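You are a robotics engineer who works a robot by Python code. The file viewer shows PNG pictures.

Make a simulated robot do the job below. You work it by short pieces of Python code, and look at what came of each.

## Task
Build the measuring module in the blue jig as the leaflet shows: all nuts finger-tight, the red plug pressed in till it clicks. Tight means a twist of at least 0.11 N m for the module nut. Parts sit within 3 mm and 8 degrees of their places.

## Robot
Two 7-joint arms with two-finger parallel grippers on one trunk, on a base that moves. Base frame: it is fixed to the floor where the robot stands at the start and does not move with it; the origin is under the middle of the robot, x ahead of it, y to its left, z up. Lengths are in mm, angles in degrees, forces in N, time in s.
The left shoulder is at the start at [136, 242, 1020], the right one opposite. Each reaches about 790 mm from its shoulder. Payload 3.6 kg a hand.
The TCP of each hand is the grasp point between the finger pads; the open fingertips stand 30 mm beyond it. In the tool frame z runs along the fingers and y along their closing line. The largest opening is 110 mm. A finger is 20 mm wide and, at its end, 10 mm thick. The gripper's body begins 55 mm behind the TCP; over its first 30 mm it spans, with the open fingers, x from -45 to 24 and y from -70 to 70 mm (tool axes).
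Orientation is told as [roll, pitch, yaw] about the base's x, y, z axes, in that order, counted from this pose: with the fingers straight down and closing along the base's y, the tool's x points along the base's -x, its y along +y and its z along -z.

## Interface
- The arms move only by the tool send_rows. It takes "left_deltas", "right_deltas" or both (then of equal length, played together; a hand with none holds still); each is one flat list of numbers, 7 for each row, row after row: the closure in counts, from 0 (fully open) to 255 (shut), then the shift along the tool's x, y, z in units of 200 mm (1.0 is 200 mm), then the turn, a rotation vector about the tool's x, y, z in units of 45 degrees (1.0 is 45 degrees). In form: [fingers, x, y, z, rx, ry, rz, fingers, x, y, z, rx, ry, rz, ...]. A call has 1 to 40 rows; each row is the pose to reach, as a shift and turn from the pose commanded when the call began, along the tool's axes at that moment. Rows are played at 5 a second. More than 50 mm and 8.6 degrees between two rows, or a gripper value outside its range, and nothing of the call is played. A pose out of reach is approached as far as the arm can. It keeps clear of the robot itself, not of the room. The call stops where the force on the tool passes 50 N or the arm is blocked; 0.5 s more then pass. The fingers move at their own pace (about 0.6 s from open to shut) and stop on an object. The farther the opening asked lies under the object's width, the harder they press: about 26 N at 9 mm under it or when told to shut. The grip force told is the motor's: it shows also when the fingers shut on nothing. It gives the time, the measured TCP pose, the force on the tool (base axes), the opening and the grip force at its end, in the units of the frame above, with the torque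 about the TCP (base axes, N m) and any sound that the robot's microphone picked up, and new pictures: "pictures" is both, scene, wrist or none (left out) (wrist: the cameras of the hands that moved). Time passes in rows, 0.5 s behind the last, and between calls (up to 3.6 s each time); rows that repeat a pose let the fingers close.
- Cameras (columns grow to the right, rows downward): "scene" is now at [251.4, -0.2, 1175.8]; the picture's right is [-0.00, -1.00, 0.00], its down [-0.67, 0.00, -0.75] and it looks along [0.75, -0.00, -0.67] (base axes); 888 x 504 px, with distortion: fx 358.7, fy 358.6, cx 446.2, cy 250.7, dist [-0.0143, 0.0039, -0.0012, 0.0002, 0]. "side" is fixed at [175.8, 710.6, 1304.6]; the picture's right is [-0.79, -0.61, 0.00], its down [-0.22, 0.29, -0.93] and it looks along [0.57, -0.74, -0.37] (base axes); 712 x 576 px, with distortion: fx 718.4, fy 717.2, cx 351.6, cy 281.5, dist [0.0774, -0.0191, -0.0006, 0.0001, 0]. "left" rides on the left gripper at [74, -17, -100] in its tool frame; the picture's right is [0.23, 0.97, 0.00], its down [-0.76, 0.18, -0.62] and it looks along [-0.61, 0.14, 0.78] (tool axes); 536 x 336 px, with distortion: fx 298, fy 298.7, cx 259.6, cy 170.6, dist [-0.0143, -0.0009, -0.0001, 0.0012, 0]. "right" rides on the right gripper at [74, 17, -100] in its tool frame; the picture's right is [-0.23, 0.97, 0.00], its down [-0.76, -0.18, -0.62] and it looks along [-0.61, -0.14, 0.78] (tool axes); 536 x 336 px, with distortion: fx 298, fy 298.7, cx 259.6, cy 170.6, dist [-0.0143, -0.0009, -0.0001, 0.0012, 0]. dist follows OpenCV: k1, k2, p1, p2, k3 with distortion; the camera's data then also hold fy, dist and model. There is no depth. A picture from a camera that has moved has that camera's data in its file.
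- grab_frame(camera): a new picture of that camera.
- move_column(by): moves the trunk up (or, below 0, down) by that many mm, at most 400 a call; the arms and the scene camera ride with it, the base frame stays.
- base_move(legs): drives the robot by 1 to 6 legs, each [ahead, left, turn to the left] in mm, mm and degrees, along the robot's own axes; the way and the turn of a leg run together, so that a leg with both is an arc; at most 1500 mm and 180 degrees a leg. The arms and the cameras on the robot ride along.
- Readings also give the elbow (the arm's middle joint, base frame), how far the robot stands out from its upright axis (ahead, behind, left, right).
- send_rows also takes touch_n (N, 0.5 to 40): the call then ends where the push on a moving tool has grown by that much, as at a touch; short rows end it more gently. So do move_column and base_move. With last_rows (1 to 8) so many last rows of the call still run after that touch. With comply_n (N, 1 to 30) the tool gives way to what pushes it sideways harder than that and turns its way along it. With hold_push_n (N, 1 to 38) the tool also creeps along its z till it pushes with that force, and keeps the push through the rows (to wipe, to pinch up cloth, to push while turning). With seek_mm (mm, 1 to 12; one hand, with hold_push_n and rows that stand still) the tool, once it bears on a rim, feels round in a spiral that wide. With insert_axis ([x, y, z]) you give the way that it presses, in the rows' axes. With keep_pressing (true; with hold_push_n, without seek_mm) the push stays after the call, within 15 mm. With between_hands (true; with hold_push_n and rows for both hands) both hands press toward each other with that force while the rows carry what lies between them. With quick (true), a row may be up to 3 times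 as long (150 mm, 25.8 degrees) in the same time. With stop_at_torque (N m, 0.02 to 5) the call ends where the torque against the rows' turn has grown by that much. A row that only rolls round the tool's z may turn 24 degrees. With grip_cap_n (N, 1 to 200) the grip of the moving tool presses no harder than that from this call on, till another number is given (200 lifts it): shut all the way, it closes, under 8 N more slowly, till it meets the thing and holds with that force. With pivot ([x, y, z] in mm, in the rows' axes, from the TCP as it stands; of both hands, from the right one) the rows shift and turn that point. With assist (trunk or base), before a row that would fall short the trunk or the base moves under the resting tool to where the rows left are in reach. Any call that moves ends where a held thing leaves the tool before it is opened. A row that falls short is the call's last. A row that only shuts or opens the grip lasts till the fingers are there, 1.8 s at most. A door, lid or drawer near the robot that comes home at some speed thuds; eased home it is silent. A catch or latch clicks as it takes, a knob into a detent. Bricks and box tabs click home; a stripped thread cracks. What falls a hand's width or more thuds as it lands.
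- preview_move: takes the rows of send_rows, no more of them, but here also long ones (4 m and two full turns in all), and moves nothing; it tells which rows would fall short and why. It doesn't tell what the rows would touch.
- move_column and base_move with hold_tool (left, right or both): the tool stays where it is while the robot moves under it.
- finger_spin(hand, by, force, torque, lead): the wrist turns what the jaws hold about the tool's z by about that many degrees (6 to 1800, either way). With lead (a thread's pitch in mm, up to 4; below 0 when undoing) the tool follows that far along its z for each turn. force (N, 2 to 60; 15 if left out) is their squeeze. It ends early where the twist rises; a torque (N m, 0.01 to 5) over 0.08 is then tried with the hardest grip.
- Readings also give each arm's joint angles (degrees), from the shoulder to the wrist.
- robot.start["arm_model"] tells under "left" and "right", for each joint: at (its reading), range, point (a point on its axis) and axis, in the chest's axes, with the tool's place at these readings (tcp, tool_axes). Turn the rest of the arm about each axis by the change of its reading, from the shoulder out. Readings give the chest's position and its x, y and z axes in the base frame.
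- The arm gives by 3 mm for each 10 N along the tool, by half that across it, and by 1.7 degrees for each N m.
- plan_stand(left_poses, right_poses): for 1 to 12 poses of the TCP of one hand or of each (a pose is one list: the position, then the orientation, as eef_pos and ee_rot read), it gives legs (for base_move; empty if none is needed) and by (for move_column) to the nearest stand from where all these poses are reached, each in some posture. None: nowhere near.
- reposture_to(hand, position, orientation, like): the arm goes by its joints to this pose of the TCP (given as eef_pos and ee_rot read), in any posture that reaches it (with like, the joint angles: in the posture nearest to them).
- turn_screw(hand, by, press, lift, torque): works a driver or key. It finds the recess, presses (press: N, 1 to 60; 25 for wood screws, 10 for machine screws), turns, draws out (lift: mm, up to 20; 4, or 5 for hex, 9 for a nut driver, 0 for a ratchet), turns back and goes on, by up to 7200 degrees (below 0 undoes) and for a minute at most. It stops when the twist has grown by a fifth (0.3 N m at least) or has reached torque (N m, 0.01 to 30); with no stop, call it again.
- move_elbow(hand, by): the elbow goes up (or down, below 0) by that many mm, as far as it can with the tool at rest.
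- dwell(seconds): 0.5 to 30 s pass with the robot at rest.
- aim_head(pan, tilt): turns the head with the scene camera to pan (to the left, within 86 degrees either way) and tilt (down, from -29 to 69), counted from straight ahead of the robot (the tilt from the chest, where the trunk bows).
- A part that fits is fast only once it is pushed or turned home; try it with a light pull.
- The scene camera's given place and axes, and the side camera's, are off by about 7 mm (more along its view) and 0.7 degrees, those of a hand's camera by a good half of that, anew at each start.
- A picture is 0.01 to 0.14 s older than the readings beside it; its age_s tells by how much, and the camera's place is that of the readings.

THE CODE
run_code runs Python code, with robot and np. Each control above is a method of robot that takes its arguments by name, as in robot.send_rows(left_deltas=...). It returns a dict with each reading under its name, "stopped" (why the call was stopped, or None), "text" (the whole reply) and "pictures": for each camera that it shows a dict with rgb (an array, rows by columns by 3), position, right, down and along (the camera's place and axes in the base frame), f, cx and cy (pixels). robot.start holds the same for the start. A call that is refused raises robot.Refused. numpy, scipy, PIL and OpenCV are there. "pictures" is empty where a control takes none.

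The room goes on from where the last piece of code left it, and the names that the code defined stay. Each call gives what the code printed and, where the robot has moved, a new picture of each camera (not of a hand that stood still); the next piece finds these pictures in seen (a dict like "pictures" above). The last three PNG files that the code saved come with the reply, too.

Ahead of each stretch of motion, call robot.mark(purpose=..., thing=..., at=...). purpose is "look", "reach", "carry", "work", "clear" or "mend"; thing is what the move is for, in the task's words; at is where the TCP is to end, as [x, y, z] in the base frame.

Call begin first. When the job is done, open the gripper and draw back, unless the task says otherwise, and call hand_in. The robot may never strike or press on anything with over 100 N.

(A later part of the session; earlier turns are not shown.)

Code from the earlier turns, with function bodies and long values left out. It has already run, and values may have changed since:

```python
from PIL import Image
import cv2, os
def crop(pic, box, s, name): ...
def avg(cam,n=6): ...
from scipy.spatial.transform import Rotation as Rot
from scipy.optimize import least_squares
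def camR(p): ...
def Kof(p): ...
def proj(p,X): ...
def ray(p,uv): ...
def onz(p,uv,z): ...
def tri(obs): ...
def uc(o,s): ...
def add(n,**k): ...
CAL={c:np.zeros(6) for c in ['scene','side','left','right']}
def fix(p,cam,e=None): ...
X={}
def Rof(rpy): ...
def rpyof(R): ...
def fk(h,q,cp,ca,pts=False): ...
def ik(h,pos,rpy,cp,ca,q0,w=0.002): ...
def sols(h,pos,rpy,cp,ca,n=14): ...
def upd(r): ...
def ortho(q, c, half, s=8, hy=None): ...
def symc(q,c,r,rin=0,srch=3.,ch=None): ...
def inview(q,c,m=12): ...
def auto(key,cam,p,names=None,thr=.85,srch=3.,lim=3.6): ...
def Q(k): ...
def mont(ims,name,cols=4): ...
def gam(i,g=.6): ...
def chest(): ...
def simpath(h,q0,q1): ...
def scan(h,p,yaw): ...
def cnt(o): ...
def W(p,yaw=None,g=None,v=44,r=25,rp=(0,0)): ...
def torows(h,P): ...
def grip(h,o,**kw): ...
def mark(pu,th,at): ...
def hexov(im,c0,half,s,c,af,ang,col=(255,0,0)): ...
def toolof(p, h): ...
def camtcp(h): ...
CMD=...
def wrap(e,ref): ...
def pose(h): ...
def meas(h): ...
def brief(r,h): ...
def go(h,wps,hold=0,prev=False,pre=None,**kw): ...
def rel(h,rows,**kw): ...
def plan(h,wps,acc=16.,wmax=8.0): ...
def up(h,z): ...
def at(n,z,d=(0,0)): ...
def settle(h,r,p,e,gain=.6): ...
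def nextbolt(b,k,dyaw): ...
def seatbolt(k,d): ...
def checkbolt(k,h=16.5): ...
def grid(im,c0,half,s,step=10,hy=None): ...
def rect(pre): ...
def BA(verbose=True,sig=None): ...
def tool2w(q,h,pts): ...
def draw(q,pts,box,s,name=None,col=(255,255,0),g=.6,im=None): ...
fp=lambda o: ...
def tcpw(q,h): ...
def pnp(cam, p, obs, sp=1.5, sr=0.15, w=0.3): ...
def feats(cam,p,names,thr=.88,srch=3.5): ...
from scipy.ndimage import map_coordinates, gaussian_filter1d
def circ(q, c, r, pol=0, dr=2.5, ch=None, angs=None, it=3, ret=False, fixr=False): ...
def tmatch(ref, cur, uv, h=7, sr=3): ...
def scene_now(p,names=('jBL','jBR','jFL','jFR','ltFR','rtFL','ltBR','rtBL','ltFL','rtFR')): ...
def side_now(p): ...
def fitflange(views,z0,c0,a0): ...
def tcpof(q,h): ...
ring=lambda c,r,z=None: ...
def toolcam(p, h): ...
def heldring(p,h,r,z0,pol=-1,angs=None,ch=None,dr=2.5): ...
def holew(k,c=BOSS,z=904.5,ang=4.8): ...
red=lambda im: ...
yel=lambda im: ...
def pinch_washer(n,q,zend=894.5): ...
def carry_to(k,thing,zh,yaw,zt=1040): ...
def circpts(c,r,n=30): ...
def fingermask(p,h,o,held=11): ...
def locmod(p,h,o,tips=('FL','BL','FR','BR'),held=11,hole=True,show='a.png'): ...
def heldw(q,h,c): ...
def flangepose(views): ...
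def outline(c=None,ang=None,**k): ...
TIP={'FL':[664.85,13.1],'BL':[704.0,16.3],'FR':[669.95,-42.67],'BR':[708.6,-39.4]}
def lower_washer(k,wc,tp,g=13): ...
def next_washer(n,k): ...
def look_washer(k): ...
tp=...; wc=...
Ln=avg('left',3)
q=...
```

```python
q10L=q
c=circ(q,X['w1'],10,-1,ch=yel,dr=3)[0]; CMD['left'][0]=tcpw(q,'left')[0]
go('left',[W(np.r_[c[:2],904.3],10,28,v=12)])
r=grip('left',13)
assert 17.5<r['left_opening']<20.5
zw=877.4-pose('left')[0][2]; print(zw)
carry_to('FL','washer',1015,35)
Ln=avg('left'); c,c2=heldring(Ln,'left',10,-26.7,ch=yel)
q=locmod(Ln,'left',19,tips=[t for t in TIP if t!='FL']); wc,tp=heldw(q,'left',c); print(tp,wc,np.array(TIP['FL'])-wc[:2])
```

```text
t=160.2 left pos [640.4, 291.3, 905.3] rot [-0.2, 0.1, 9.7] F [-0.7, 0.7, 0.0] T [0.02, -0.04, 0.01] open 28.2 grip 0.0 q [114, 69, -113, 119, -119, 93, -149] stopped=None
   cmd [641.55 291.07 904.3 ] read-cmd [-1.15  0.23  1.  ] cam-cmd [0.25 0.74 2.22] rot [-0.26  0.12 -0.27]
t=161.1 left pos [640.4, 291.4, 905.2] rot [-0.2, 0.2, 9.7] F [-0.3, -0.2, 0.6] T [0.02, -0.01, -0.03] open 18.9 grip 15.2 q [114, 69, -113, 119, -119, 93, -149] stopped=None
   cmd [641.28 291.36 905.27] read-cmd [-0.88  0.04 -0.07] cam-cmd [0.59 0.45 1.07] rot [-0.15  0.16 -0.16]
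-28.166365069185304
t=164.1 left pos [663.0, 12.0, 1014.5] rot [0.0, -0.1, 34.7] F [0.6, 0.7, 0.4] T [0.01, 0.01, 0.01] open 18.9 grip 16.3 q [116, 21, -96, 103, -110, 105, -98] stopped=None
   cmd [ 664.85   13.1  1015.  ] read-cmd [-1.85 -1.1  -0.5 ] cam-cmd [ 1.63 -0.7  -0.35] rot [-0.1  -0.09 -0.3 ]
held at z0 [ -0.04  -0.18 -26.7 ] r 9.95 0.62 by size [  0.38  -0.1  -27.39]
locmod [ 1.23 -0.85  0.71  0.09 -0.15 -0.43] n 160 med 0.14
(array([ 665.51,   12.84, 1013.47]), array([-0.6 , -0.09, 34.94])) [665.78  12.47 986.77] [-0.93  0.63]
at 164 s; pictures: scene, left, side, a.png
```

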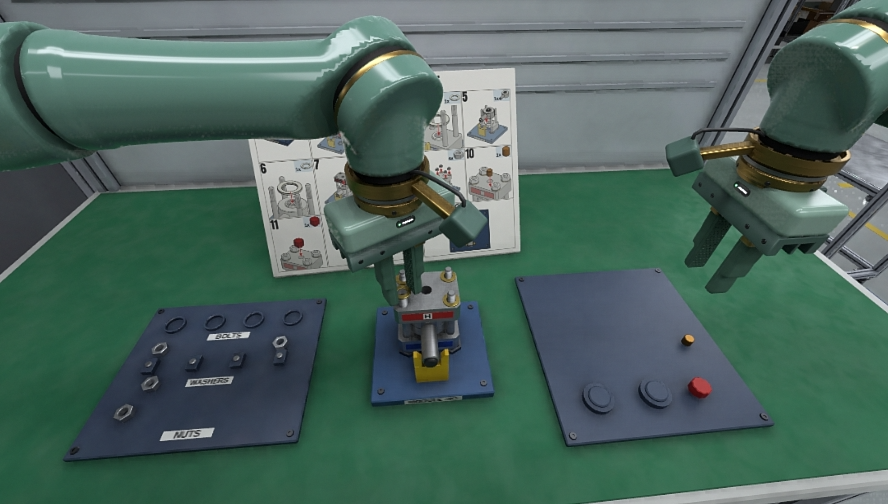

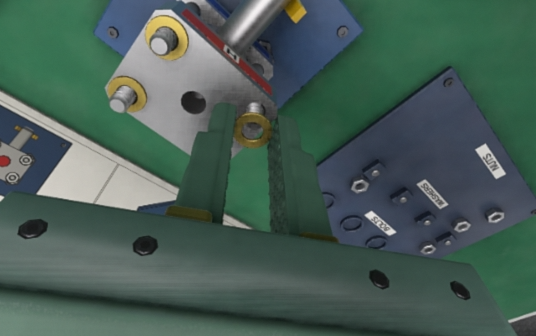

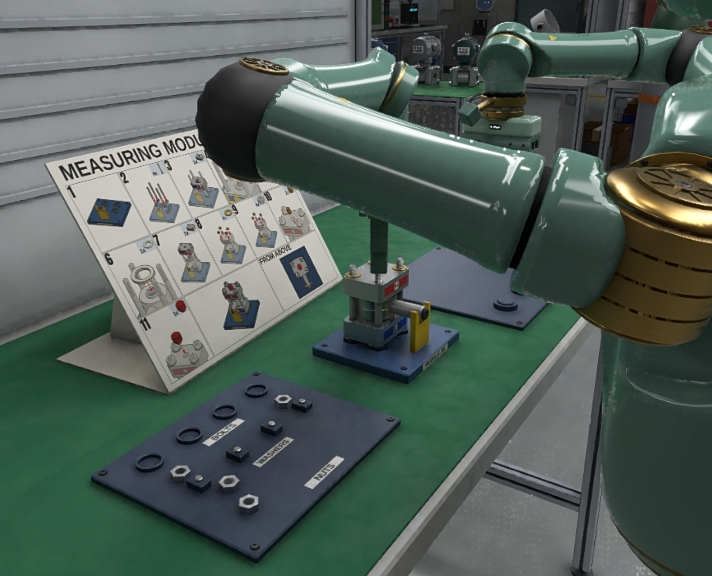

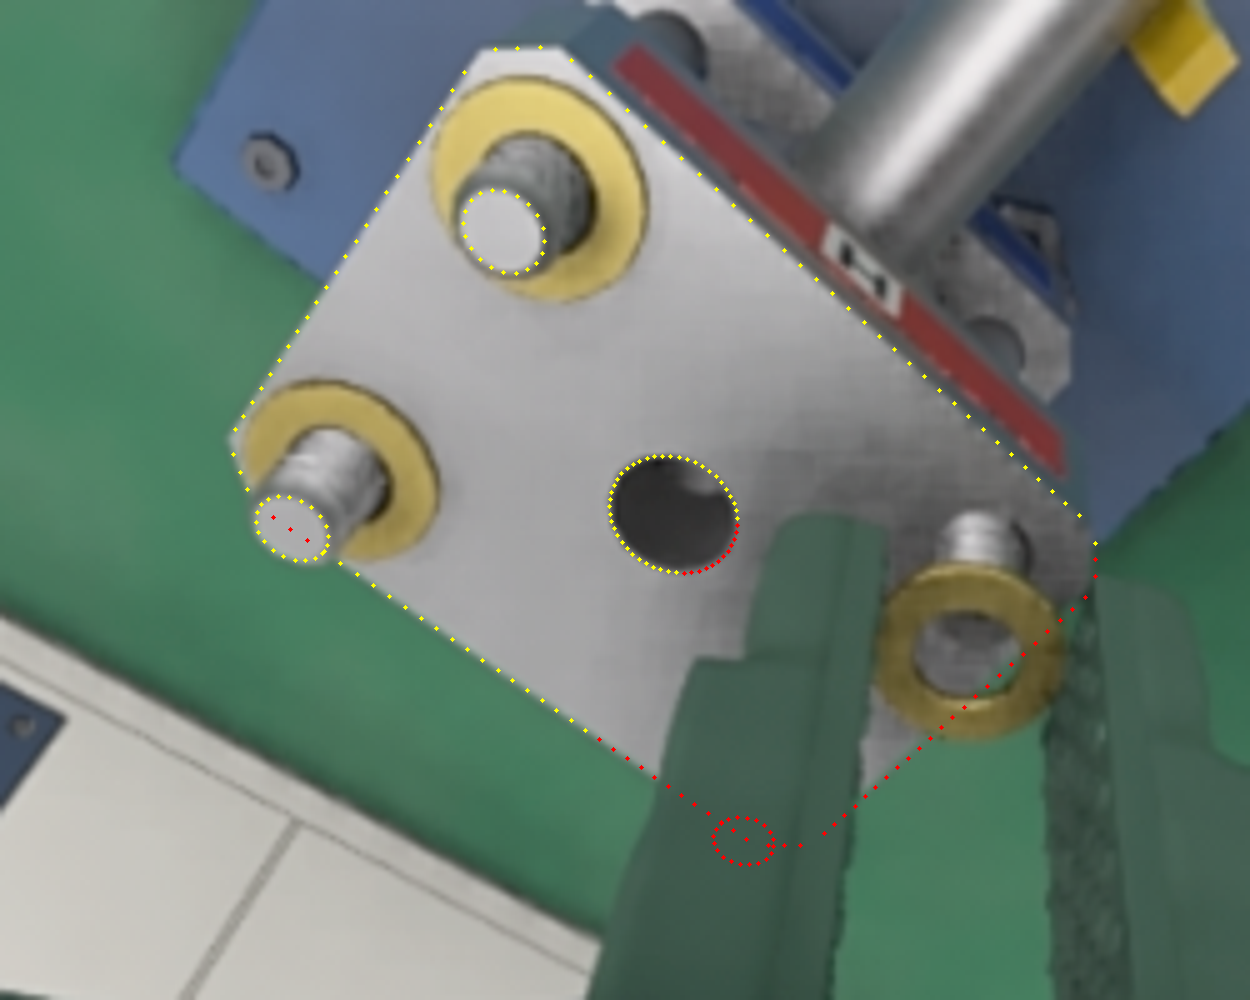

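```python
r=lower_washer('FL',wc,tp)
Ln=avg('left',3); crop(Ln,(190,60,330,180),5,'b.png')
def hexfit(q,c,af=16.,ang=None,dr=1.6):
    im=q['rgb'].astype(float).mean(2); c=np.array(c,float)
    def meas_(c,ang,af,dr):
        P_=[];N_=[]
        for k in range(6):
            t=np.radians(ang+30+60*k); n=np.array([np.cos(t),np.sin(t),0]); tt=np.array([-n[1],n[0],0])
            for s in np.linspace(-3.2,3.2,7): P_.append(c+n*af/2+tt*s); N_.append(n)
        P_=np.array(P_);N_=np.array(N_); rs=np.arange(-dr,dr,.04); uv=proj(q,(P_[:,None]+rs[None,:,None]*N_[:,None]).reshape(-1,3))
        g=-gaussian_filter1d(map_coordinates(im,[uv[:,1],uv[:,0]],order=3,mode='nearest').reshape(len(P_),-1),4,axis=1,order=1,mode='nearest')
        return P_,N_,rs,g
    if ang is None:
        ang=max((np.sum(meas_(c,a_,af,.6)[3].max(1)),a_) for a_ in range(-30,30,3))[1]
    for d_ in(dr,1.,.7):
        P_,N_,rs,g=meas_(c,ang,af,d_); k=g.argmax(1); ok=(k>0)&(k<len(rs)-1)&(g.max(1)>.15*np.median(g.max(1))); E=(P_+rs[k][:,None]*N_)[ok]; sd=np.repeat(np.arange(6),7)[ok]
        f=lambda x:(E[:,0]-x[0])*np.cos(np.radians(x[2]+30+60*sd))+(E[:,1]-x[1])*np.sin(np.radians(x[2]+30+60*sd))-x[3]/2
        s=least_squares(f,[c[0],c[1],ang,af],loss='cauchy',f_scale=.15); c[:2]=s.x[:2]; ang=s.x[2]; af=s.x[3]
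    return c,round(ang,1),round(af,2),round((np.abs(s.fun)<.25).sum()/42,2)
for n in('n1','n2','n3','n4'):
    for nm,q in(('L3',Q('L3')),('L4',Q('L4')),('L10',q10L)):
        if inview(q,X[n]): print(n,nm,hexfit(q,X[n]))
c=np.array([635,335,875.6]); a1=grid(gam(ortho(Q('L3'),c,70,7,35),.8),c,70,7,hy=35)
c=np.array([665,185,875.6]); a2=grid(gam(ortho(q10L,c,35,7,35),.8),c,35,7,hy=35)
mont([a1,a2],'a.png',2)
```

```text
corr [-0.93  0.63  0.  ] gap 3.8709697655144737
t=166.6 left pos [663.2, 14.2, 996.5] rot [0.0, 0.0, 34.7] F [-1.0, -0.2, 1.7] T [0.01, 0.01, 0.0] open 18.9 grip 15.3 q [114, 22, -96, 104, -111, 103, -96] stopped=stopped in row 10 (left hand): the force on the tool changed by as much as was asked; the commanded pose now lies on the row's line, as far along as the tool got
   cmd [664.58  13.47 993.8 ] read-cmd [-1.38  0.73  2.7 ] cam-cmd [ 0.71 -0.89  2.3 ] rot [-0.1   0.01 -0.17]
n1 L3 (array([577.08, 339.4 , 875.47]), np.float64(13.3), np.float64(17.1), np.float64(0.86))
n1 L10 (array([576.7 , 339.45, 875.47]), np.float64(14.9), np.float64(16.64), np.float64(0.83))
n2 L3 (array([613.12, 330.03, 875.48]), np.float64(-13.7), np.float64(16.99), np.float64(0.88))
n2 L4 (array([613.19, 330.38, 875.48]), np.float64(-14.9), np.float64(17.05), np.float64(0.83))
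n2 L10 (array([612.71, 330.15, 875.48]), np.float64(-14.3), np.float64(16.91), np.float64(1.0))
n3 L3 (array([662.4 , 347.08, 875.54]), np.float64(-20.2), np.float64(17.04), np.float64(0.86))
n3 L4 (array([662.54, 347.46, 875.54]), np.float64(-20.4), np.float64(17.21), np.float64(0.69))
n3 L10 (array([660.88, 346.6 , 875.54]), np.float64(14.3), np.float64(16.61), np.float64(0.31))
n4 L3 (array([673.51, 188.69, 875.51]), np.float64(-18.6), np.float64(16.51), np.float64(1.0))
n4 L4 (array([673.61, 188.4 , 875.51]), np.float64(-18.8), np.float64(16.46), np.float64(1.0))
n4 L10 (array([672.91, 189.05, 875.51]), np.float64(-18.5), np.float64(16.94), np.float64(1.0))
Traceback (most recent call last):
  File "code67", line 25, in <module>
    c=np.array([665,185,875.6]); a2=grid(gam(ortho(q10L,c,35,7,35),.8),c,35,7,hy=35)
                                    ~~~~^^^^^^^^^^^^^^^^^^^^^^^^^^^^^^^^^^^^^^^^^^^^
  File "code31", line 9, in grid
    v=int((c0[0]+half-x)*s); im[v,::6]=(255,255,0); cv2.putText(im,str(int(x)),(2,v-2),0,.4,(255,255,0),1)
                             ~~^^^^^^^
IndexError: index 490 is out of bounds for axis 0 with size 490
at 167 s; pictures: scene, left, side, b.png
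```

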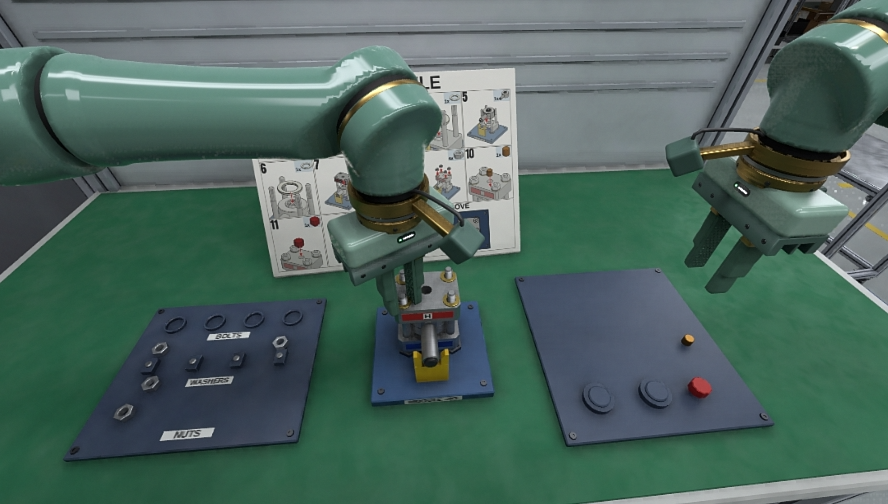

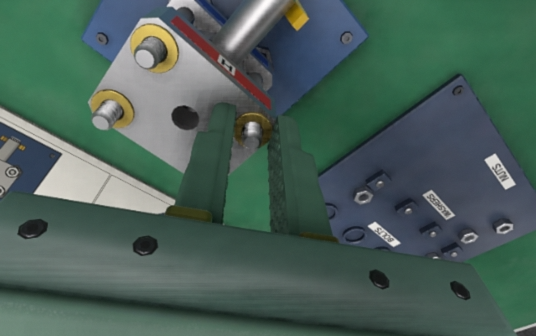

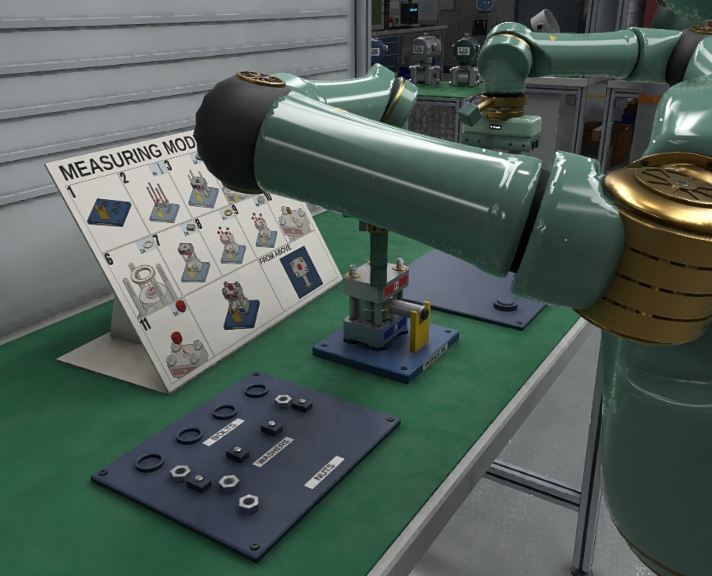

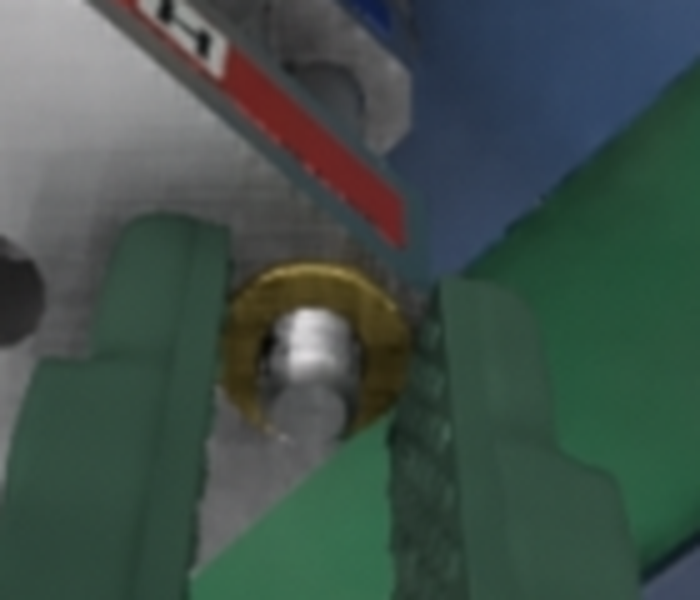

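```python
NUT={'n1':([577.0,339.4],14.3),'n2':([613.0,330.1],-14.3),'n3':([662.4,347.1],-20.3),'n4':([673.4,188.6],-18.6)}
def rectp(c,ang,hx,hy):
    t=np.linspace(-1,1,41); P_=np.r_[np.c_[t*hx,0*t+hy],np.c_[t*hx,0*t-hy],np.c_[0*t+hx,t*hy],np.c_[0*t-hx,t*hy]]
    return P_@Rot.from_euler('z',ang,degrees=True).as_matrix()[:2,:2].T+np.array(c[:2])
print(X['p1'],X['p4'])
OB=np.r_[rectp(X['p1'],4.7,10,7),rectp(X['p4'],4.7,10,7)]
def clear(n,yaw,o=25,gone=()):
    c=np.array(NUT[n][0]); ob=np.concatenate([OB]+[circpts([*NUT[m][0],0],9.8)[0][:,:2] for m in NUT if m!=n and m not in gone]+[circpts(at(b,0),13.5)[0][:,:2] for b in('b1','b2','b3','b4')])
    L=(ob-c)@Rot.from_euler('z',yaw,degrees=True).as_matrix()[:2,:2]; out=[]
    for lo,hi in((o/2,o/2+10.5),(8,o/2+10.5)):
        dx=np.abs(L[:,0])-10.3; dy=np.maximum(lo-np.abs(L[:,1]),np.abs(L[:,1])-hi)
        out.append(round(float(np.where((dx<0)&(dy<0),np.maximum(dx,dy),np.hypot(np.maximum(dx,0),np.maximum(dy,0))).min()),1))
    return out
for n in NUT:
    for k in range(0,4):
        yaw=NUT[n][1]+60*k; q_,e=ik('left',np.r_[NUT[n][0],900],[0,0,yaw],*chest(),np.array([112,65,-110,115,-118,97,-150+yaw]))
        print(n,round(yaw,1),clear(n,yaw),q_.round(0),round(e,1))
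def grid(im,c0,half,s,step=10,hy=None):
    hy=hy or half; im=im.copy()
    for x in np.arange(np.ceil((c0[0]-half+.01)/step)*step,c0[0]+half,step):
        v=int((c0[0]+half-x)*s); im[v,::6]=(255,255,0); cv2.putText(im,str(int(x)),(2,v-2),0,.4,(255,255,0),1)
    for y in np.arange(np.ceil((c0[1]-hy+.01)/step)*step,c0[1]+hy,step):
        u=int((c0[1]+hy-y)*s); im[::6,u]=(255,255,0); cv2.putText(im,str(int(y)),(u+2,12),0,.35,(255,255,0),1)
    return im
def ov(im,c,half,s,hy,pts):
    for p in pts:
        u=int((c[1]+hy-p[1])*s); v=int((c[0]+half-p[0])*s)
        if 0<=u<im.shape[1] and 0<=v<im.shape[0]: im[v,u]=(255,0,0)
    return im
c=np.array([635,335,875.6]); a1=ov(grid(gam(ortho(Q('L3'),c,70,7,35),.8),c,70,7,hy=35),c,70,7,35,OB)
c=np.array([665,185,875.6]); a2=ov(grid(gam(ortho(q10L,c,35,7,35),.8),c,35,7,hy=35),c,35,7,35,OB)
mont([a1,a2],'a.png',2)
```

```text
[637.32 345.35 877.89] [651.52 181.38 877.65]
n1 14.3 [12.5, 12.5] [ 112.   85. -112.  129. -126.   97. -151.] 0.0
n1 74.3 [4.4, 4.4] [ 112.   85. -112.  129. -126.   97.  -91.] 0.0
n1 134.3 [11.7, 11.7] [ 112.   85. -112.  129. -126.   97.  -31.] 0.0
n1 194.3 [12.5, 12.5] [ 112.   85. -112.  129. -126.   97.   29.] 0.0
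n2 -14.3 [-1.3, -1.3] [ 140.   71. -145.  123. -114.   81. -170.] 8.8
n2 45.7 [2.6, 2.6] [ 113.   78. -113.  122. -122.   95. -119.] 0.0
n2 105.7 [-5.1, -6.6] [ 113.   78. -113.  122. -122.   95.  -59.] 0.0
n2 165.7 [-1.3, -1.3] [ 113.   78. -113.  122. -122.   95.    1.] 0.0
n3 -20.3 [0.6, 0.6] [ 136.   62. -145.  116. -111.   73. -170.] 39.5
n3 39.7 [-2.1, -2.1] [ 112.   72. -112.  110. -118.   93. -131.] 0.0
n3 99.7 [-5.1, -7.4] [ 112.   72. -112.  110. -118.   93.  -71.] 0.0
n3 159.7 [0.6, 0.6] [ 112.   72. -112.  110. -118.   93.  -11.] 0.0
n4 -18.6 [-3.8, -3.8] [ 107.   50. -107.  113. -119.   93. -163.] 0.0
n4 41.4 [2.3, -0.9] [ 107.   50. -107.  113. -119.   93. -103.] 0.0
n4 101.4 [-5.1, -6.9] [ 107.   50. -107.  113. -119.   93.  -43.] 0.0
n4 161.4 [-3.8, -3.8] [ 107.   50. -107.  113. -119.   93.   17.] 0.0
at 167 s; pictures: a.png
```

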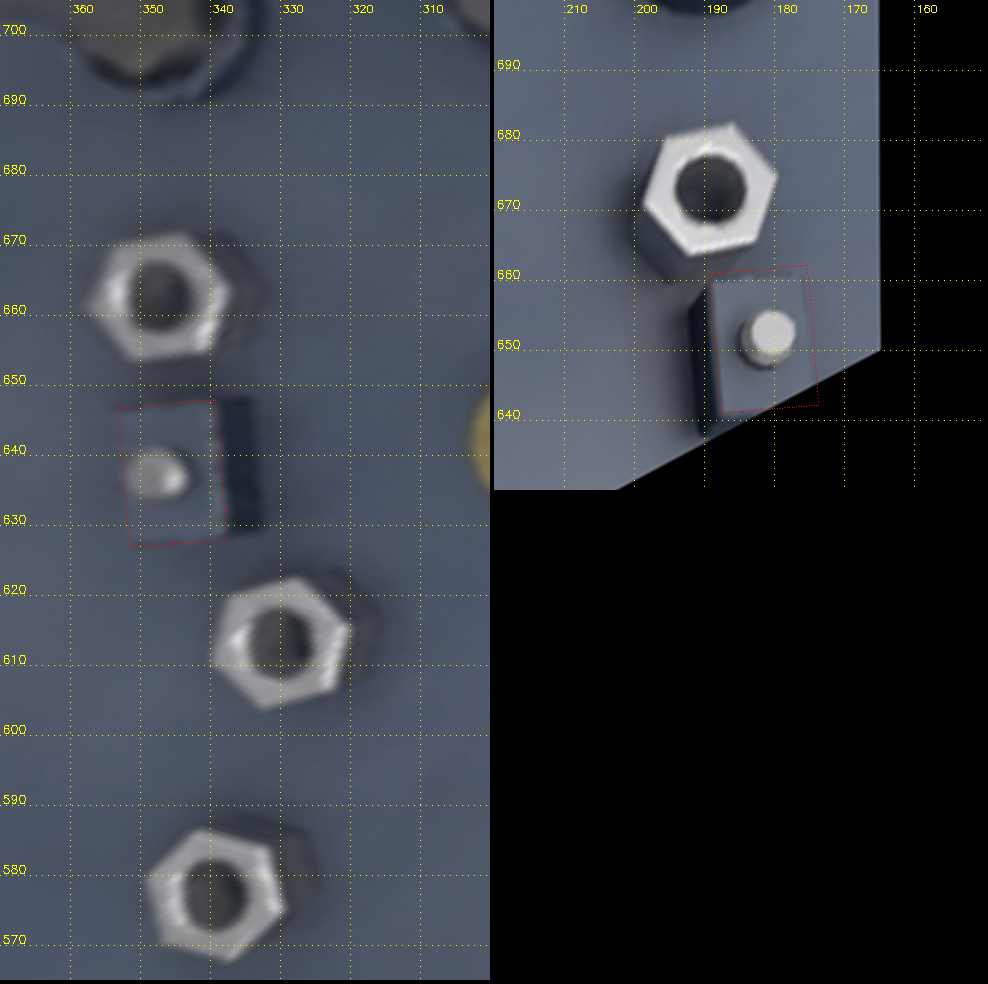

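```python
def ty(yaw): return np.array([-np.sin(np.radians(yaw)),np.cos(np.radians(yaw))])
NY={'n4':(41.4,4,32),'n3':(39.7,10,44),'n2':(45.7,0,25),'n1':(74.3,0,26)}
def over_nut(n,zt=1042,g0=27):
    yaw,oy,o=NY[n]; c=np.array(NUT[n][0])+oy*ty(yaw)
    mark('reach','nut',np.r_[c,899.7])
    go('left',[W(up('left',zt),None,g0,r=20,v=30),W(np.r_[c,1015],yaw,o,r=55),W(np.r_[c,916],yaw,o,v=28)])
    return look_nut(n)
def look_nut(n):
    yaw,oy,o=NY[n]
    Ln=avg('left'); q=fix(Ln,'left'); tp=tcpw(q,'left'); f=hexfit(q,np.r_[NUT[n][0],875.6],17,NUT[n][1],dr=2.5); print(f,tp)
    c=f[0]; sh=c[:2]-np.array(NUT[n][0]); cc=c[:2]+oy*ty(yaw)
    pts=np.concatenate([OB+sh]+[rectp(cc+sg*(o/2+5)*ty(yaw),yaw,10.3,5) for sg in(-1,1)]+[rectp(cc+sg*(8.5+5)*ty(yaw),yaw,10.3,5)[::3] for sg in(-1,1)])
    mont([ov(grid(gam(ortho(q,c,40,9),.8),c,40,9),c,40,9,40,pts),np.array(Image.fromarray(Ln['rgb'][20:220,155:355]).resize((720,720),Image.LANCZOS))],'a.png',2)
    return cc,tp,f
mark('clear','washer',up('left',1030))
grip('left',27)
cc,tp,f=over_nut('n4')
```

```text
t=167.3 left pos [663.5, 14.4, 996.7] rot [0.0, 0.0, 35.3] F [0.6, 1.0, 0.6] T [0.01, 0.03, 0.02] open 26.6 grip 0.0 q [115, 22, -96, 104, -111, 104, -96] stopped=None
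   cmd [664.25  13.39 996.3 ] read-cmd [-0.75  1.01  0.4 ] cam-cmd [ 1.07  0.06 -0.19] rot [0.06 0.05 0.51]
t=169.9 left pos [669.9, 192.2, 916.5] rot [0.3, -0.1, 41.6] F [0.0, 0.4, -0.7] T [0.03, -0.02, 0.01] open 32.0 grip 0.0 q [109, 51, -106, 115, -118, 96, -104] stopped=None
   cmd [670.75 191.6  916.  ] read-cmd [-0.85  0.6   0.5 ] cam-cmd [0.03 0.41 2.03] rot [ 0.26 -0.04  0.14]
(array([673.54, 188.69, 875.6 ]), np.float64(-18.5), np.float64(17.22), np.float64(1.0)) (array([670.69, 192.12, 918.03]), array([ 0.22,  0.03, 41.48]))
at 170 s; pictures: scene, left, side, a.png
```

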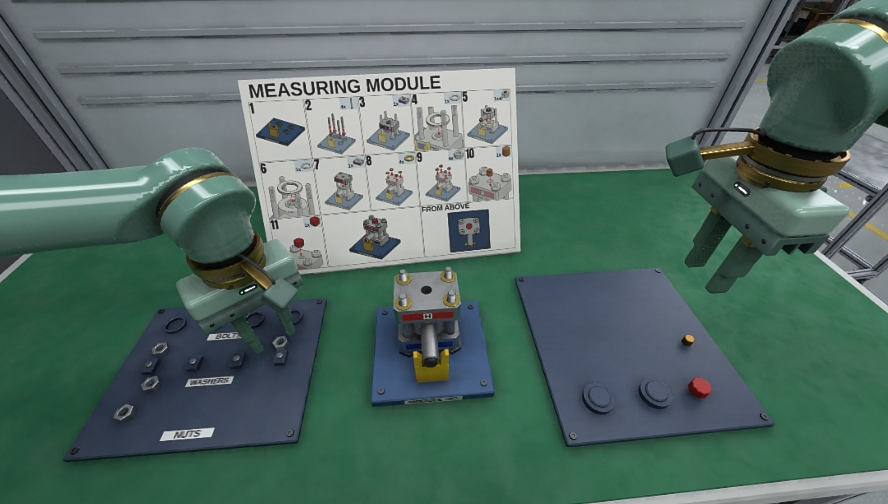

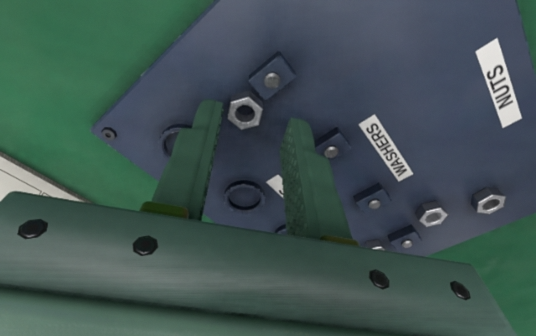

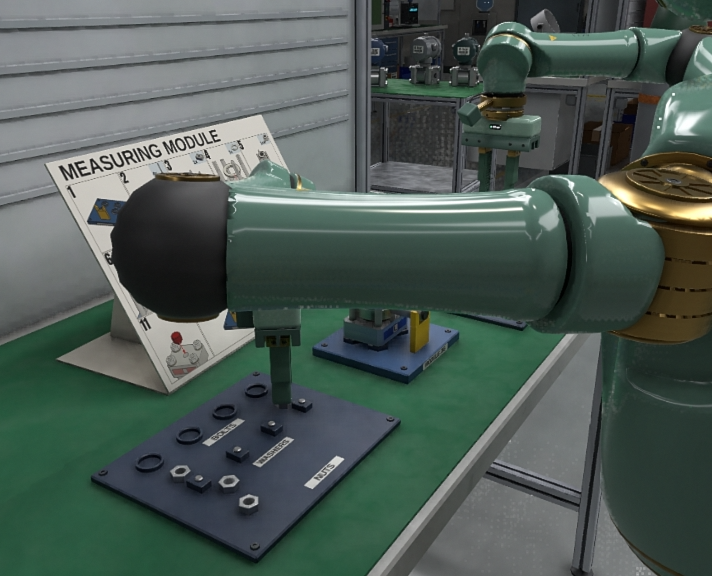

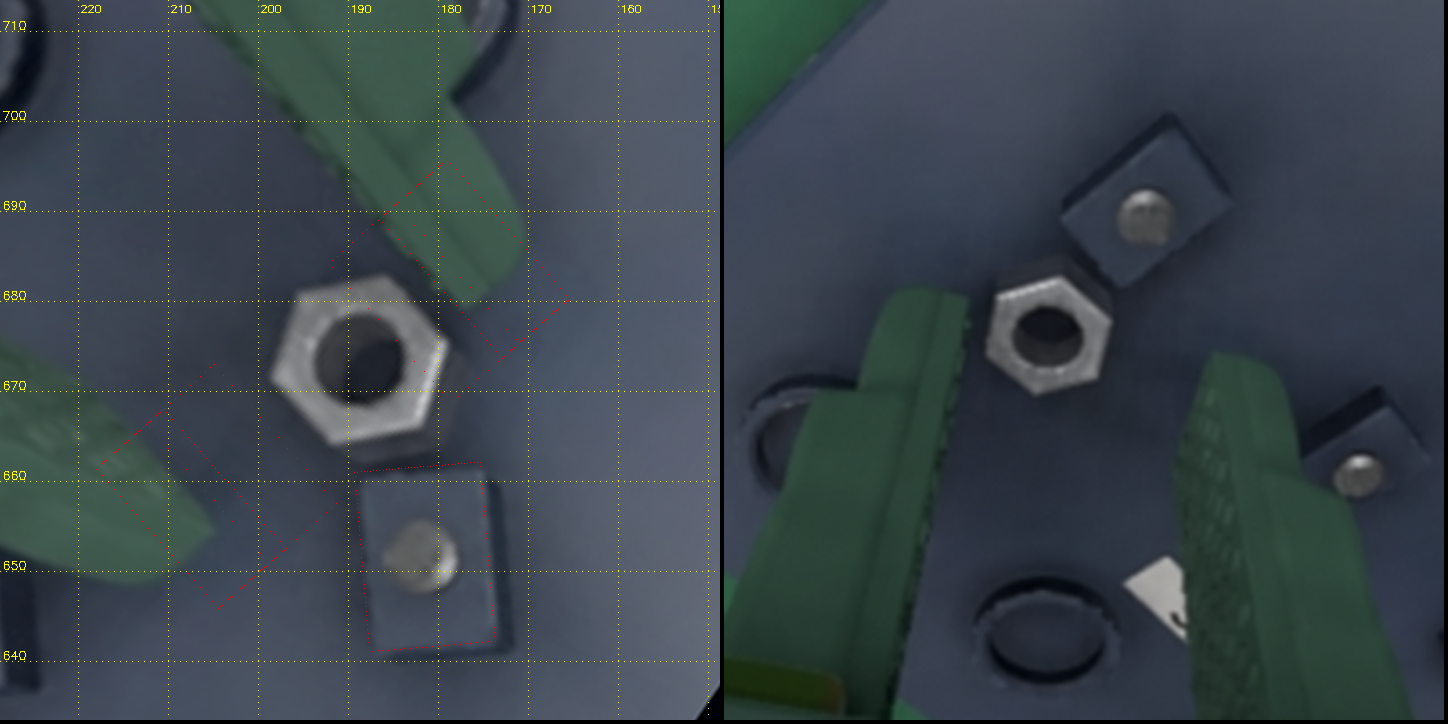

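```python
for n in('p1','p3','p4'): X[n]=X[n]
X['p2']=np.array([642.3,290.9,877.7])
GONE=[]
LAB={}
def labelfit(q,c,ang=4.7,hx=6,hy=28):
    im=q['rgb'].astype(float).mean(2); x=np.array([c[0],c[1],ang,hx,hy])
    for dr in(3,1.5,.8):
        Rz=Rot.from_euler('z',x[2],degrees=True).as_matrix()[:2,:2]; P_=[];N_=[]
        for ax,sg in((0,1),(0,-1),(1,1),(1,-1)):
            n=np.zeros(2); n[ax]=sg; t=np.array([n[1],n[0]]); L=x[4] if ax==0 else x[3]
            for s in np.linspace(-L+1.5,L-1.5,14 if ax==0 else 6): P_.append(x[:2]+Rz@(n*x[3+ax]+t*s)); N_.append(n)
        P_=np.array(P_);Nl=np.array(N_);N_=Nl@Rz.T; rs=np.arange(-dr,dr,.04); G_=(P_[:,None]+rs[None,:,None]*N_[:,None]).reshape(-1,2)
        uv=proj(q,np.c_[G_,np.full(len(G_),867.9)]); g=-gaussian_filter1d(map_coordinates(im,[uv[:,1],uv[:,0]],order=3,mode='nearest').reshape(len(P_),-1),4,axis=1,order=1,mode='nearest')
        k=g.argmax(1); E=P_+rs[k][:,None]*N_
        f=lambda x:(((E-x[:2])@Rot.from_euler('z',x[2],degrees=True).as_matrix()[:2,:2])*Nl).sum(1)-np.abs(Nl)@x[3:5]
        s=least_squares(f,x,loss='cauchy',f_scale=.15); x=s.x
    return x,(np.abs(s.fun)<.25).mean()
qq=Q('S2'); a=uc((65,260),5.5)
for nm,v in dict(W=(816,670),N=(698,955),B=(918,423)).items():
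    c=onz(qq,a(*v),867.9); print(nm,c)
    for k in('S2','L3','L4'):
        if inview(Q(k),c,25): print('  ',k,labelfit(Q(k),c,hx=5.5,hy=26 if nm!='B' else 27))
```

```text
W [619.43 262.29 867.9 ]
   S2 (array([619.54, 262.05,   4.74,   5.17,  28.19]), np.float64(0.65))
   L3 (array([619.43, 262.11,   4.94,   5.18,  28.26]), np.float64(1.0))
   L4 (array([619.51, 262.14,   4.88,   5.14,  28.35]), np.float64(1.0))
N [555.64 256.81 867.9 ]
   S2 (array([555.55, 256.46,   4.86,   5.1 ,  28.16]), np.float64(0.775))
B [687.55 268.24 867.9 ]
   S2 (array([687.42, 267.99,   4.46,   5.31,  28.13]), np.float64(0.525))
   L3 (array([687.29, 267.99,   4.9 ,   5.23,  28.3 ]), np.float64(1.0))
   L4 (array([687.54, 267.96,   4.8 ,   5.2 ,  28.42]), np.float64(1.0))
at 170 s; pictures: none, as the robot has not moved
```

```python
def locedges(p,h,P_,N_,m,drs=(3,1.6,1.,.7),sr=.1,e=None,pol=None):
    im=p['rgb'].astype(float).mean(2); e=np.zeros(6) if e is None else e
    for dr in drs:
        q=fix(p,h,CAL[h]+e); rs=np.arange(-dr,dr,.04); uv=proj(q,(P_[:,None]+rs[None,:,None]*N_[:,None]).reshape(-1,3))
        g=-gaussian_filter1d(map_coordinates(im,[uv[:,1],uv[:,0]],order=3,mode='nearest').reshape(len(P_),-1),4,axis=1,order=1,mode='nearest')
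        k=g.argmax(1); u0=proj(q,P_); ins=(u0[:,0]>4)&(u0[:,0]<531)&(u0[:,1]>4)&(u0[:,1]<331)&((P_-q['position'])@q['along']>20)
        ok=ins&(k>1)&(k<len(rs)-2)&(g.max(1)>.8); ok[ins]&=m[u0[ins,1].astype(int),u0[ins,0].astype(int)]==0
        ue=proj(q,P_+rs[k][:,None]*N_); t=proj(q,P_+.1*np.c_[-N_[:,1],N_[:,0],0*N_[:,0]])-u0; t/=np.linalg.norm(t,axis=1,keepdims=True); n=np.c_[-t[:,1],t[:,0]]
        f=lambda e: np.r_[((proj(fix(p,h,CAL[h]+e),P_[ok])-ue[ok])*n[ok]).sum(1)/.5,e[:3]/1.2,e[3:]/sr]
        s=least_squares(f,e,loss='cauchy'); e=s.x
    print('locedges',e,'n',ok.sum(),'med',np.median(np.abs(s.fun[:-6])*.5).round(2)); return fix(p,h,CAL[h]+e)
def labpts(c,hx=5.18,hy=28.3,ang=4.85):
    Rz=Rot.from_euler('z',ang,degrees=True).as_matrix()[:2,:2]; P_=[];N_=[]; hh=(hx,hy)
    for ax,sg in((0,1),(0,-1),(1,1),(1,-1)):
        n=np.zeros(2); n[ax]=sg; t=np.array([n[1],n[0]]); L=hh[1-ax]
        for s in np.linspace(-L+1.5,L-1.5,10 if ax==0 else 6): P_.append(np.r_[c+Rz@(n*hh[ax]+t*s),867.9]); N_.append(np.r_[Rz@n,0])
    return np.array(P_),np.array(N_)
def hexpts(c,ang,af=17):
    P_=[];N_=[]
    for k in range(6):
        t=np.radians(ang+30+60*k); n=np.array([np.cos(t),np.sin(t),0]); tt=np.array([-n[1],n[0],0])
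        for s in np.linspace(-3.2,3.2,5): P_.append(np.array(c)+n*af/2+tt*s); N_.append(n)
    return np.array(P_),np.array(N_)
def loctray(p,o):
    parts=[labpts(np.array(c)) for c in([619.47,262.12],[555.5,256.6],[687.4,267.97])]+[hexpts([*NUT[n][0],875.55],NUT[n][1]) for n in NUT if n not in GONE]
    return locedges(p,'left',np.concatenate([a for a,b in parts]),np.concatenate([b for a,b in parts]),fingermask(p,'left',o,0))
def look_nut(n):
    yaw,oy,o=NY[n]
    Ln=avg('left'); q=loctray(Ln,o); tp=tcpw(q,'left'); f=hexfit(q,np.r_[NUT[n][0],875.55],17,NUT[n][1],dr=2.); print(f,tp)
    c=f[0]; cc=c[:2]+oy*ty(yaw)
    pts=np.concatenate([OB]+[rectp(cc+sg*(o/2+5)*ty(yaw),yaw,10.3,5) for sg in(-1,1)]+[rectp(cc+sg*(8.5+5)*ty(yaw),yaw,10.3,5)[::3] for sg in(-1,1)])
    mont([ov(grid(gam(ortho(q,c,40,9),.8),c,40,9),c,40,9,40,pts),np.array(Image.fromarray(Ln['rgb'][20:220,155:355]).resize((720,720),Image.LANCZOS))],'a.png',2)
    return cc,tp,f
cc,tp,f=look_nut('n4')
def held_nut(z0=-24):
    Ln=avg('left',5); qt=toolcam(Ln,'left'); f=hexfit(qt,[0,0,z0],17,0,dr=2); print('nut in hand',f)
    return f,Ln
def pinch_nut(n,cc,tp):
    yaw,oy,o=NY[n]; CMD['left'][0]=tp[0]
    r=go('left',[W(np.r_[cc,907],yaw,o,v=4,r=1),W(np.r_[cc,899.6],yaw,o,v=3.5)],touch_n=3)
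    if r['stopped']: return None
    r=grip('left',0); GONE.append(n); return r
assert np.hypot(*(cc-tp[0][:2]))<3
r=pinch_nut('n4',cc,tp)
f,Ln=held_nut(); crop(Ln,(190,60,330,180),7,'b.png')
```

```text
locedges [-0.03 -0.36  1.02 -0.01 -0.01 -0.03] n 162 med 0.15
(array([673.48, 188.59, 875.55]), np.float64(-18.5), np.float64(17.11), np.float64(1.0)) (array([670.94, 192.41, 917.03]), array([ 0.2 ,  0.01, 41.5 ]))
t=171.4 left pos [670.6, 191.5, 899.0] rot [0.3, 0.0, 41.4] F [-0.5, -0.3, 1.1] T [-0.02, -0.01, -0.02] open 32.0 grip 0.1 q [107, 50, -106, 114, -119, 93, -103] stopped=None
   cmd [670.84 191.59 899.6 ] read-cmd [-0.24 -0.09 -0.6 ] cam-cmd [-0.47  0.    0.02] rot [ 0.23 -0.03  0.09]
t=172.2 left pos [670.1, 191.4, 899.1] rot [0.0, -0.3, 41.4] F [0.2, 0.1, 0.3] T [0.0, 0.01, 0.01] open 16.2 grip 25.9 q [107, 51, -106, 115, -120, 93, -102] stopped=None
   cmd [670.62 191.56 899.43] read-cmd [-0.52 -0.16 -0.33] cam-cmd [-0.97 -0.51 -0.8 ] rot [-0.18 -0.32  0.01]
nut in hand (array([ -0.06,  -0.18, -24.  ]), np.float64(1.0), np.float64(17.14), np.float64(0.64))
at 172 s; pictures: scene, left, side, a.png, b.png
```

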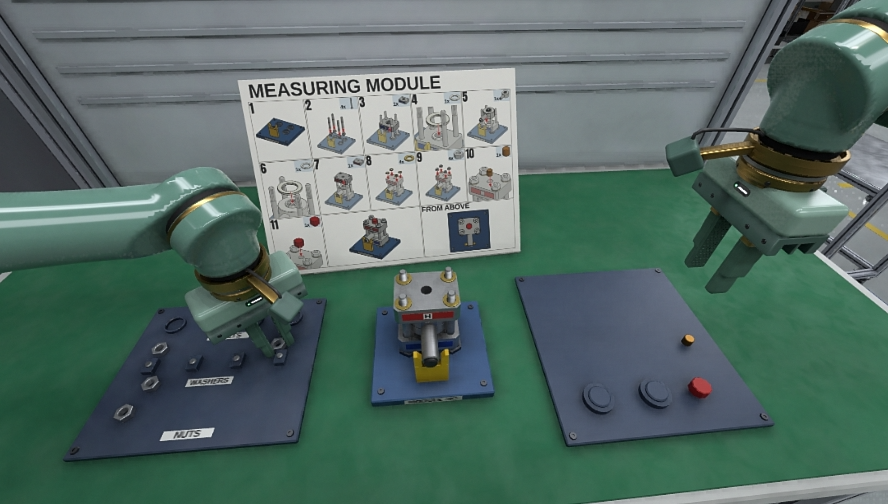

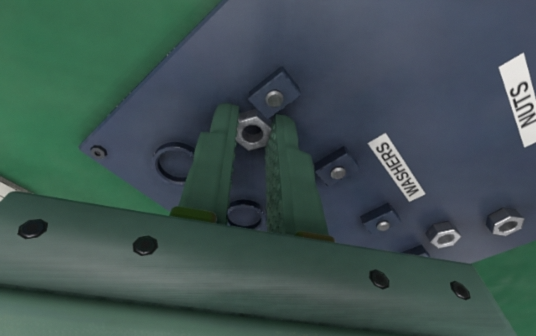

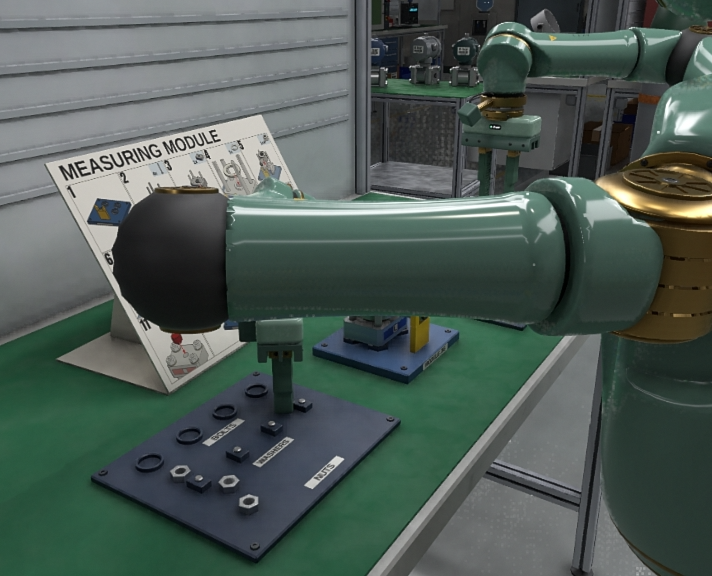

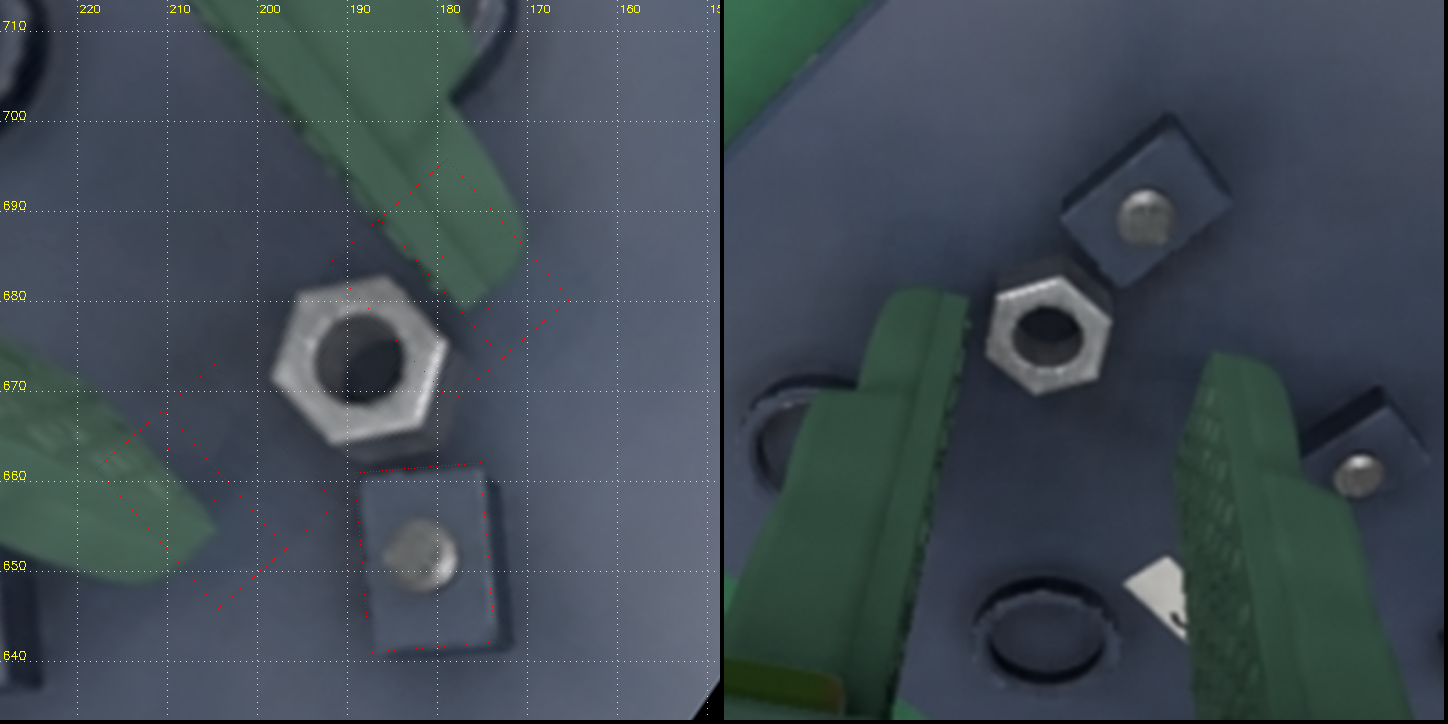

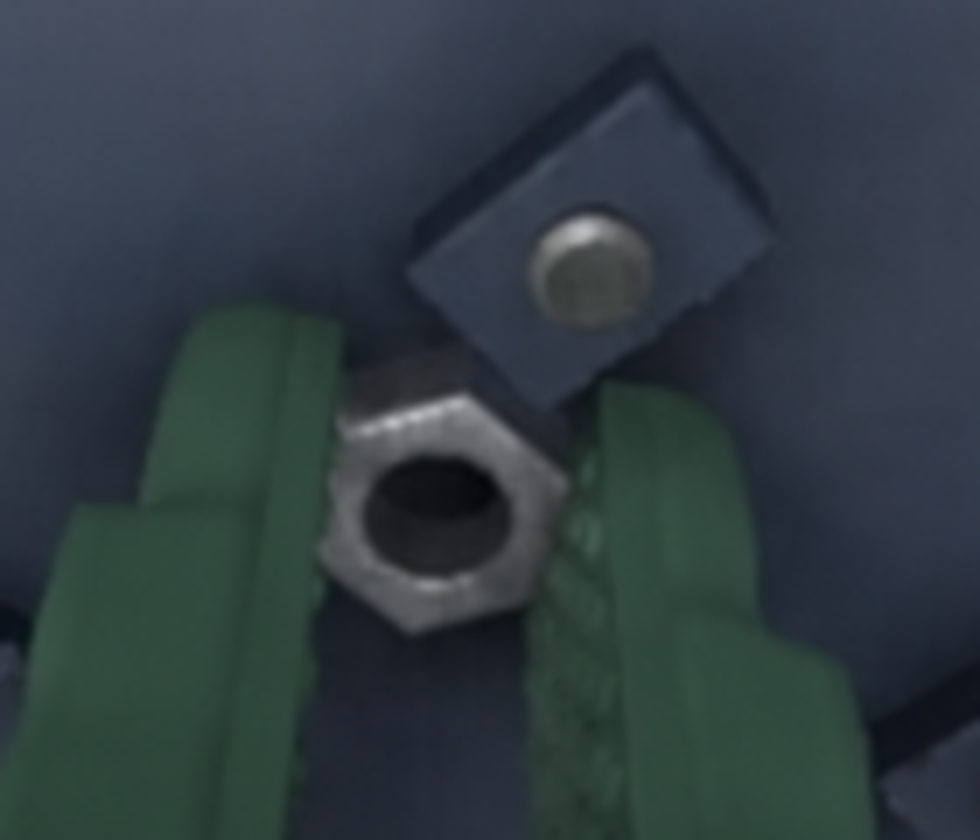

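```python
def carry_nut(k,yaw=125):
    y0=pose('left')[1][2]
    mark('carry','nut',np.r_[TIP[k],1011])
    go('left',[W(up('left',925),y0,r=8,v=20),W(up('left',1035),y0+(yaw-y0)*.3,r=55,v=40),W(np.r_[TIP[k],1042],yaw,r=18),W(np.r_[TIP[k],1018],yaw,v=14)])
    return look_held_nut(k)
def look_held_nut(k,tips=None):
    f,Ln=held_nut(ZN)
    q=locmod(Ln,'left',16.2,tips=[t for t in TIP if t!=k] if tips is None else tips,held=10); wc,tp=heldw(q,'left',f[0]); print(tp,wc,np.array(TIP[k])-wc[:2])
    return wc,tp,q
ZN=-23.8
wc,tp,q=carry_nut('BR')
Dn=avg('side',4); crop(Dn,(330,215,430,305),10,'c.png')
Sn=avg('scene',4); crop(Sn,(385,225,485,325),9,'b.png')
```

```text
t=175.9 left pos [709.0, -39.2, 1018.2] rot [-0.3, 0.0, 124.8] F [0.2, 0.1, 0.1] T [0.0, -0.02, -0.01] open 16.2 grip 26.0 q [112, 10, -90, 85, -117, 113, -17] stopped=None
   cmd [ 708.6  -39.4 1018. ] read-cmd [0.4 0.2 0.2] cam-cmd [-0.85  0.11 -0.13] rot [-0.34  0.05 -0.2 ]
nut in hand (array([ -0.57,   0.06, -23.8 ]), np.float64(1.6), np.float64(16.15), np.float64(0.71))
locmod [-0.32 -0.29 -0.32  0.    0.02 -0.  ] n 57 med 0.15
(array([ 708.13,  -39.46, 1017.93]), array([ -0.37,   0.1 , 124.81])) [708.56 -39.91 994.13] [0.04 0.51]
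at 176 s; pictures: scene, left, side, a.png, c.png, b.png
```

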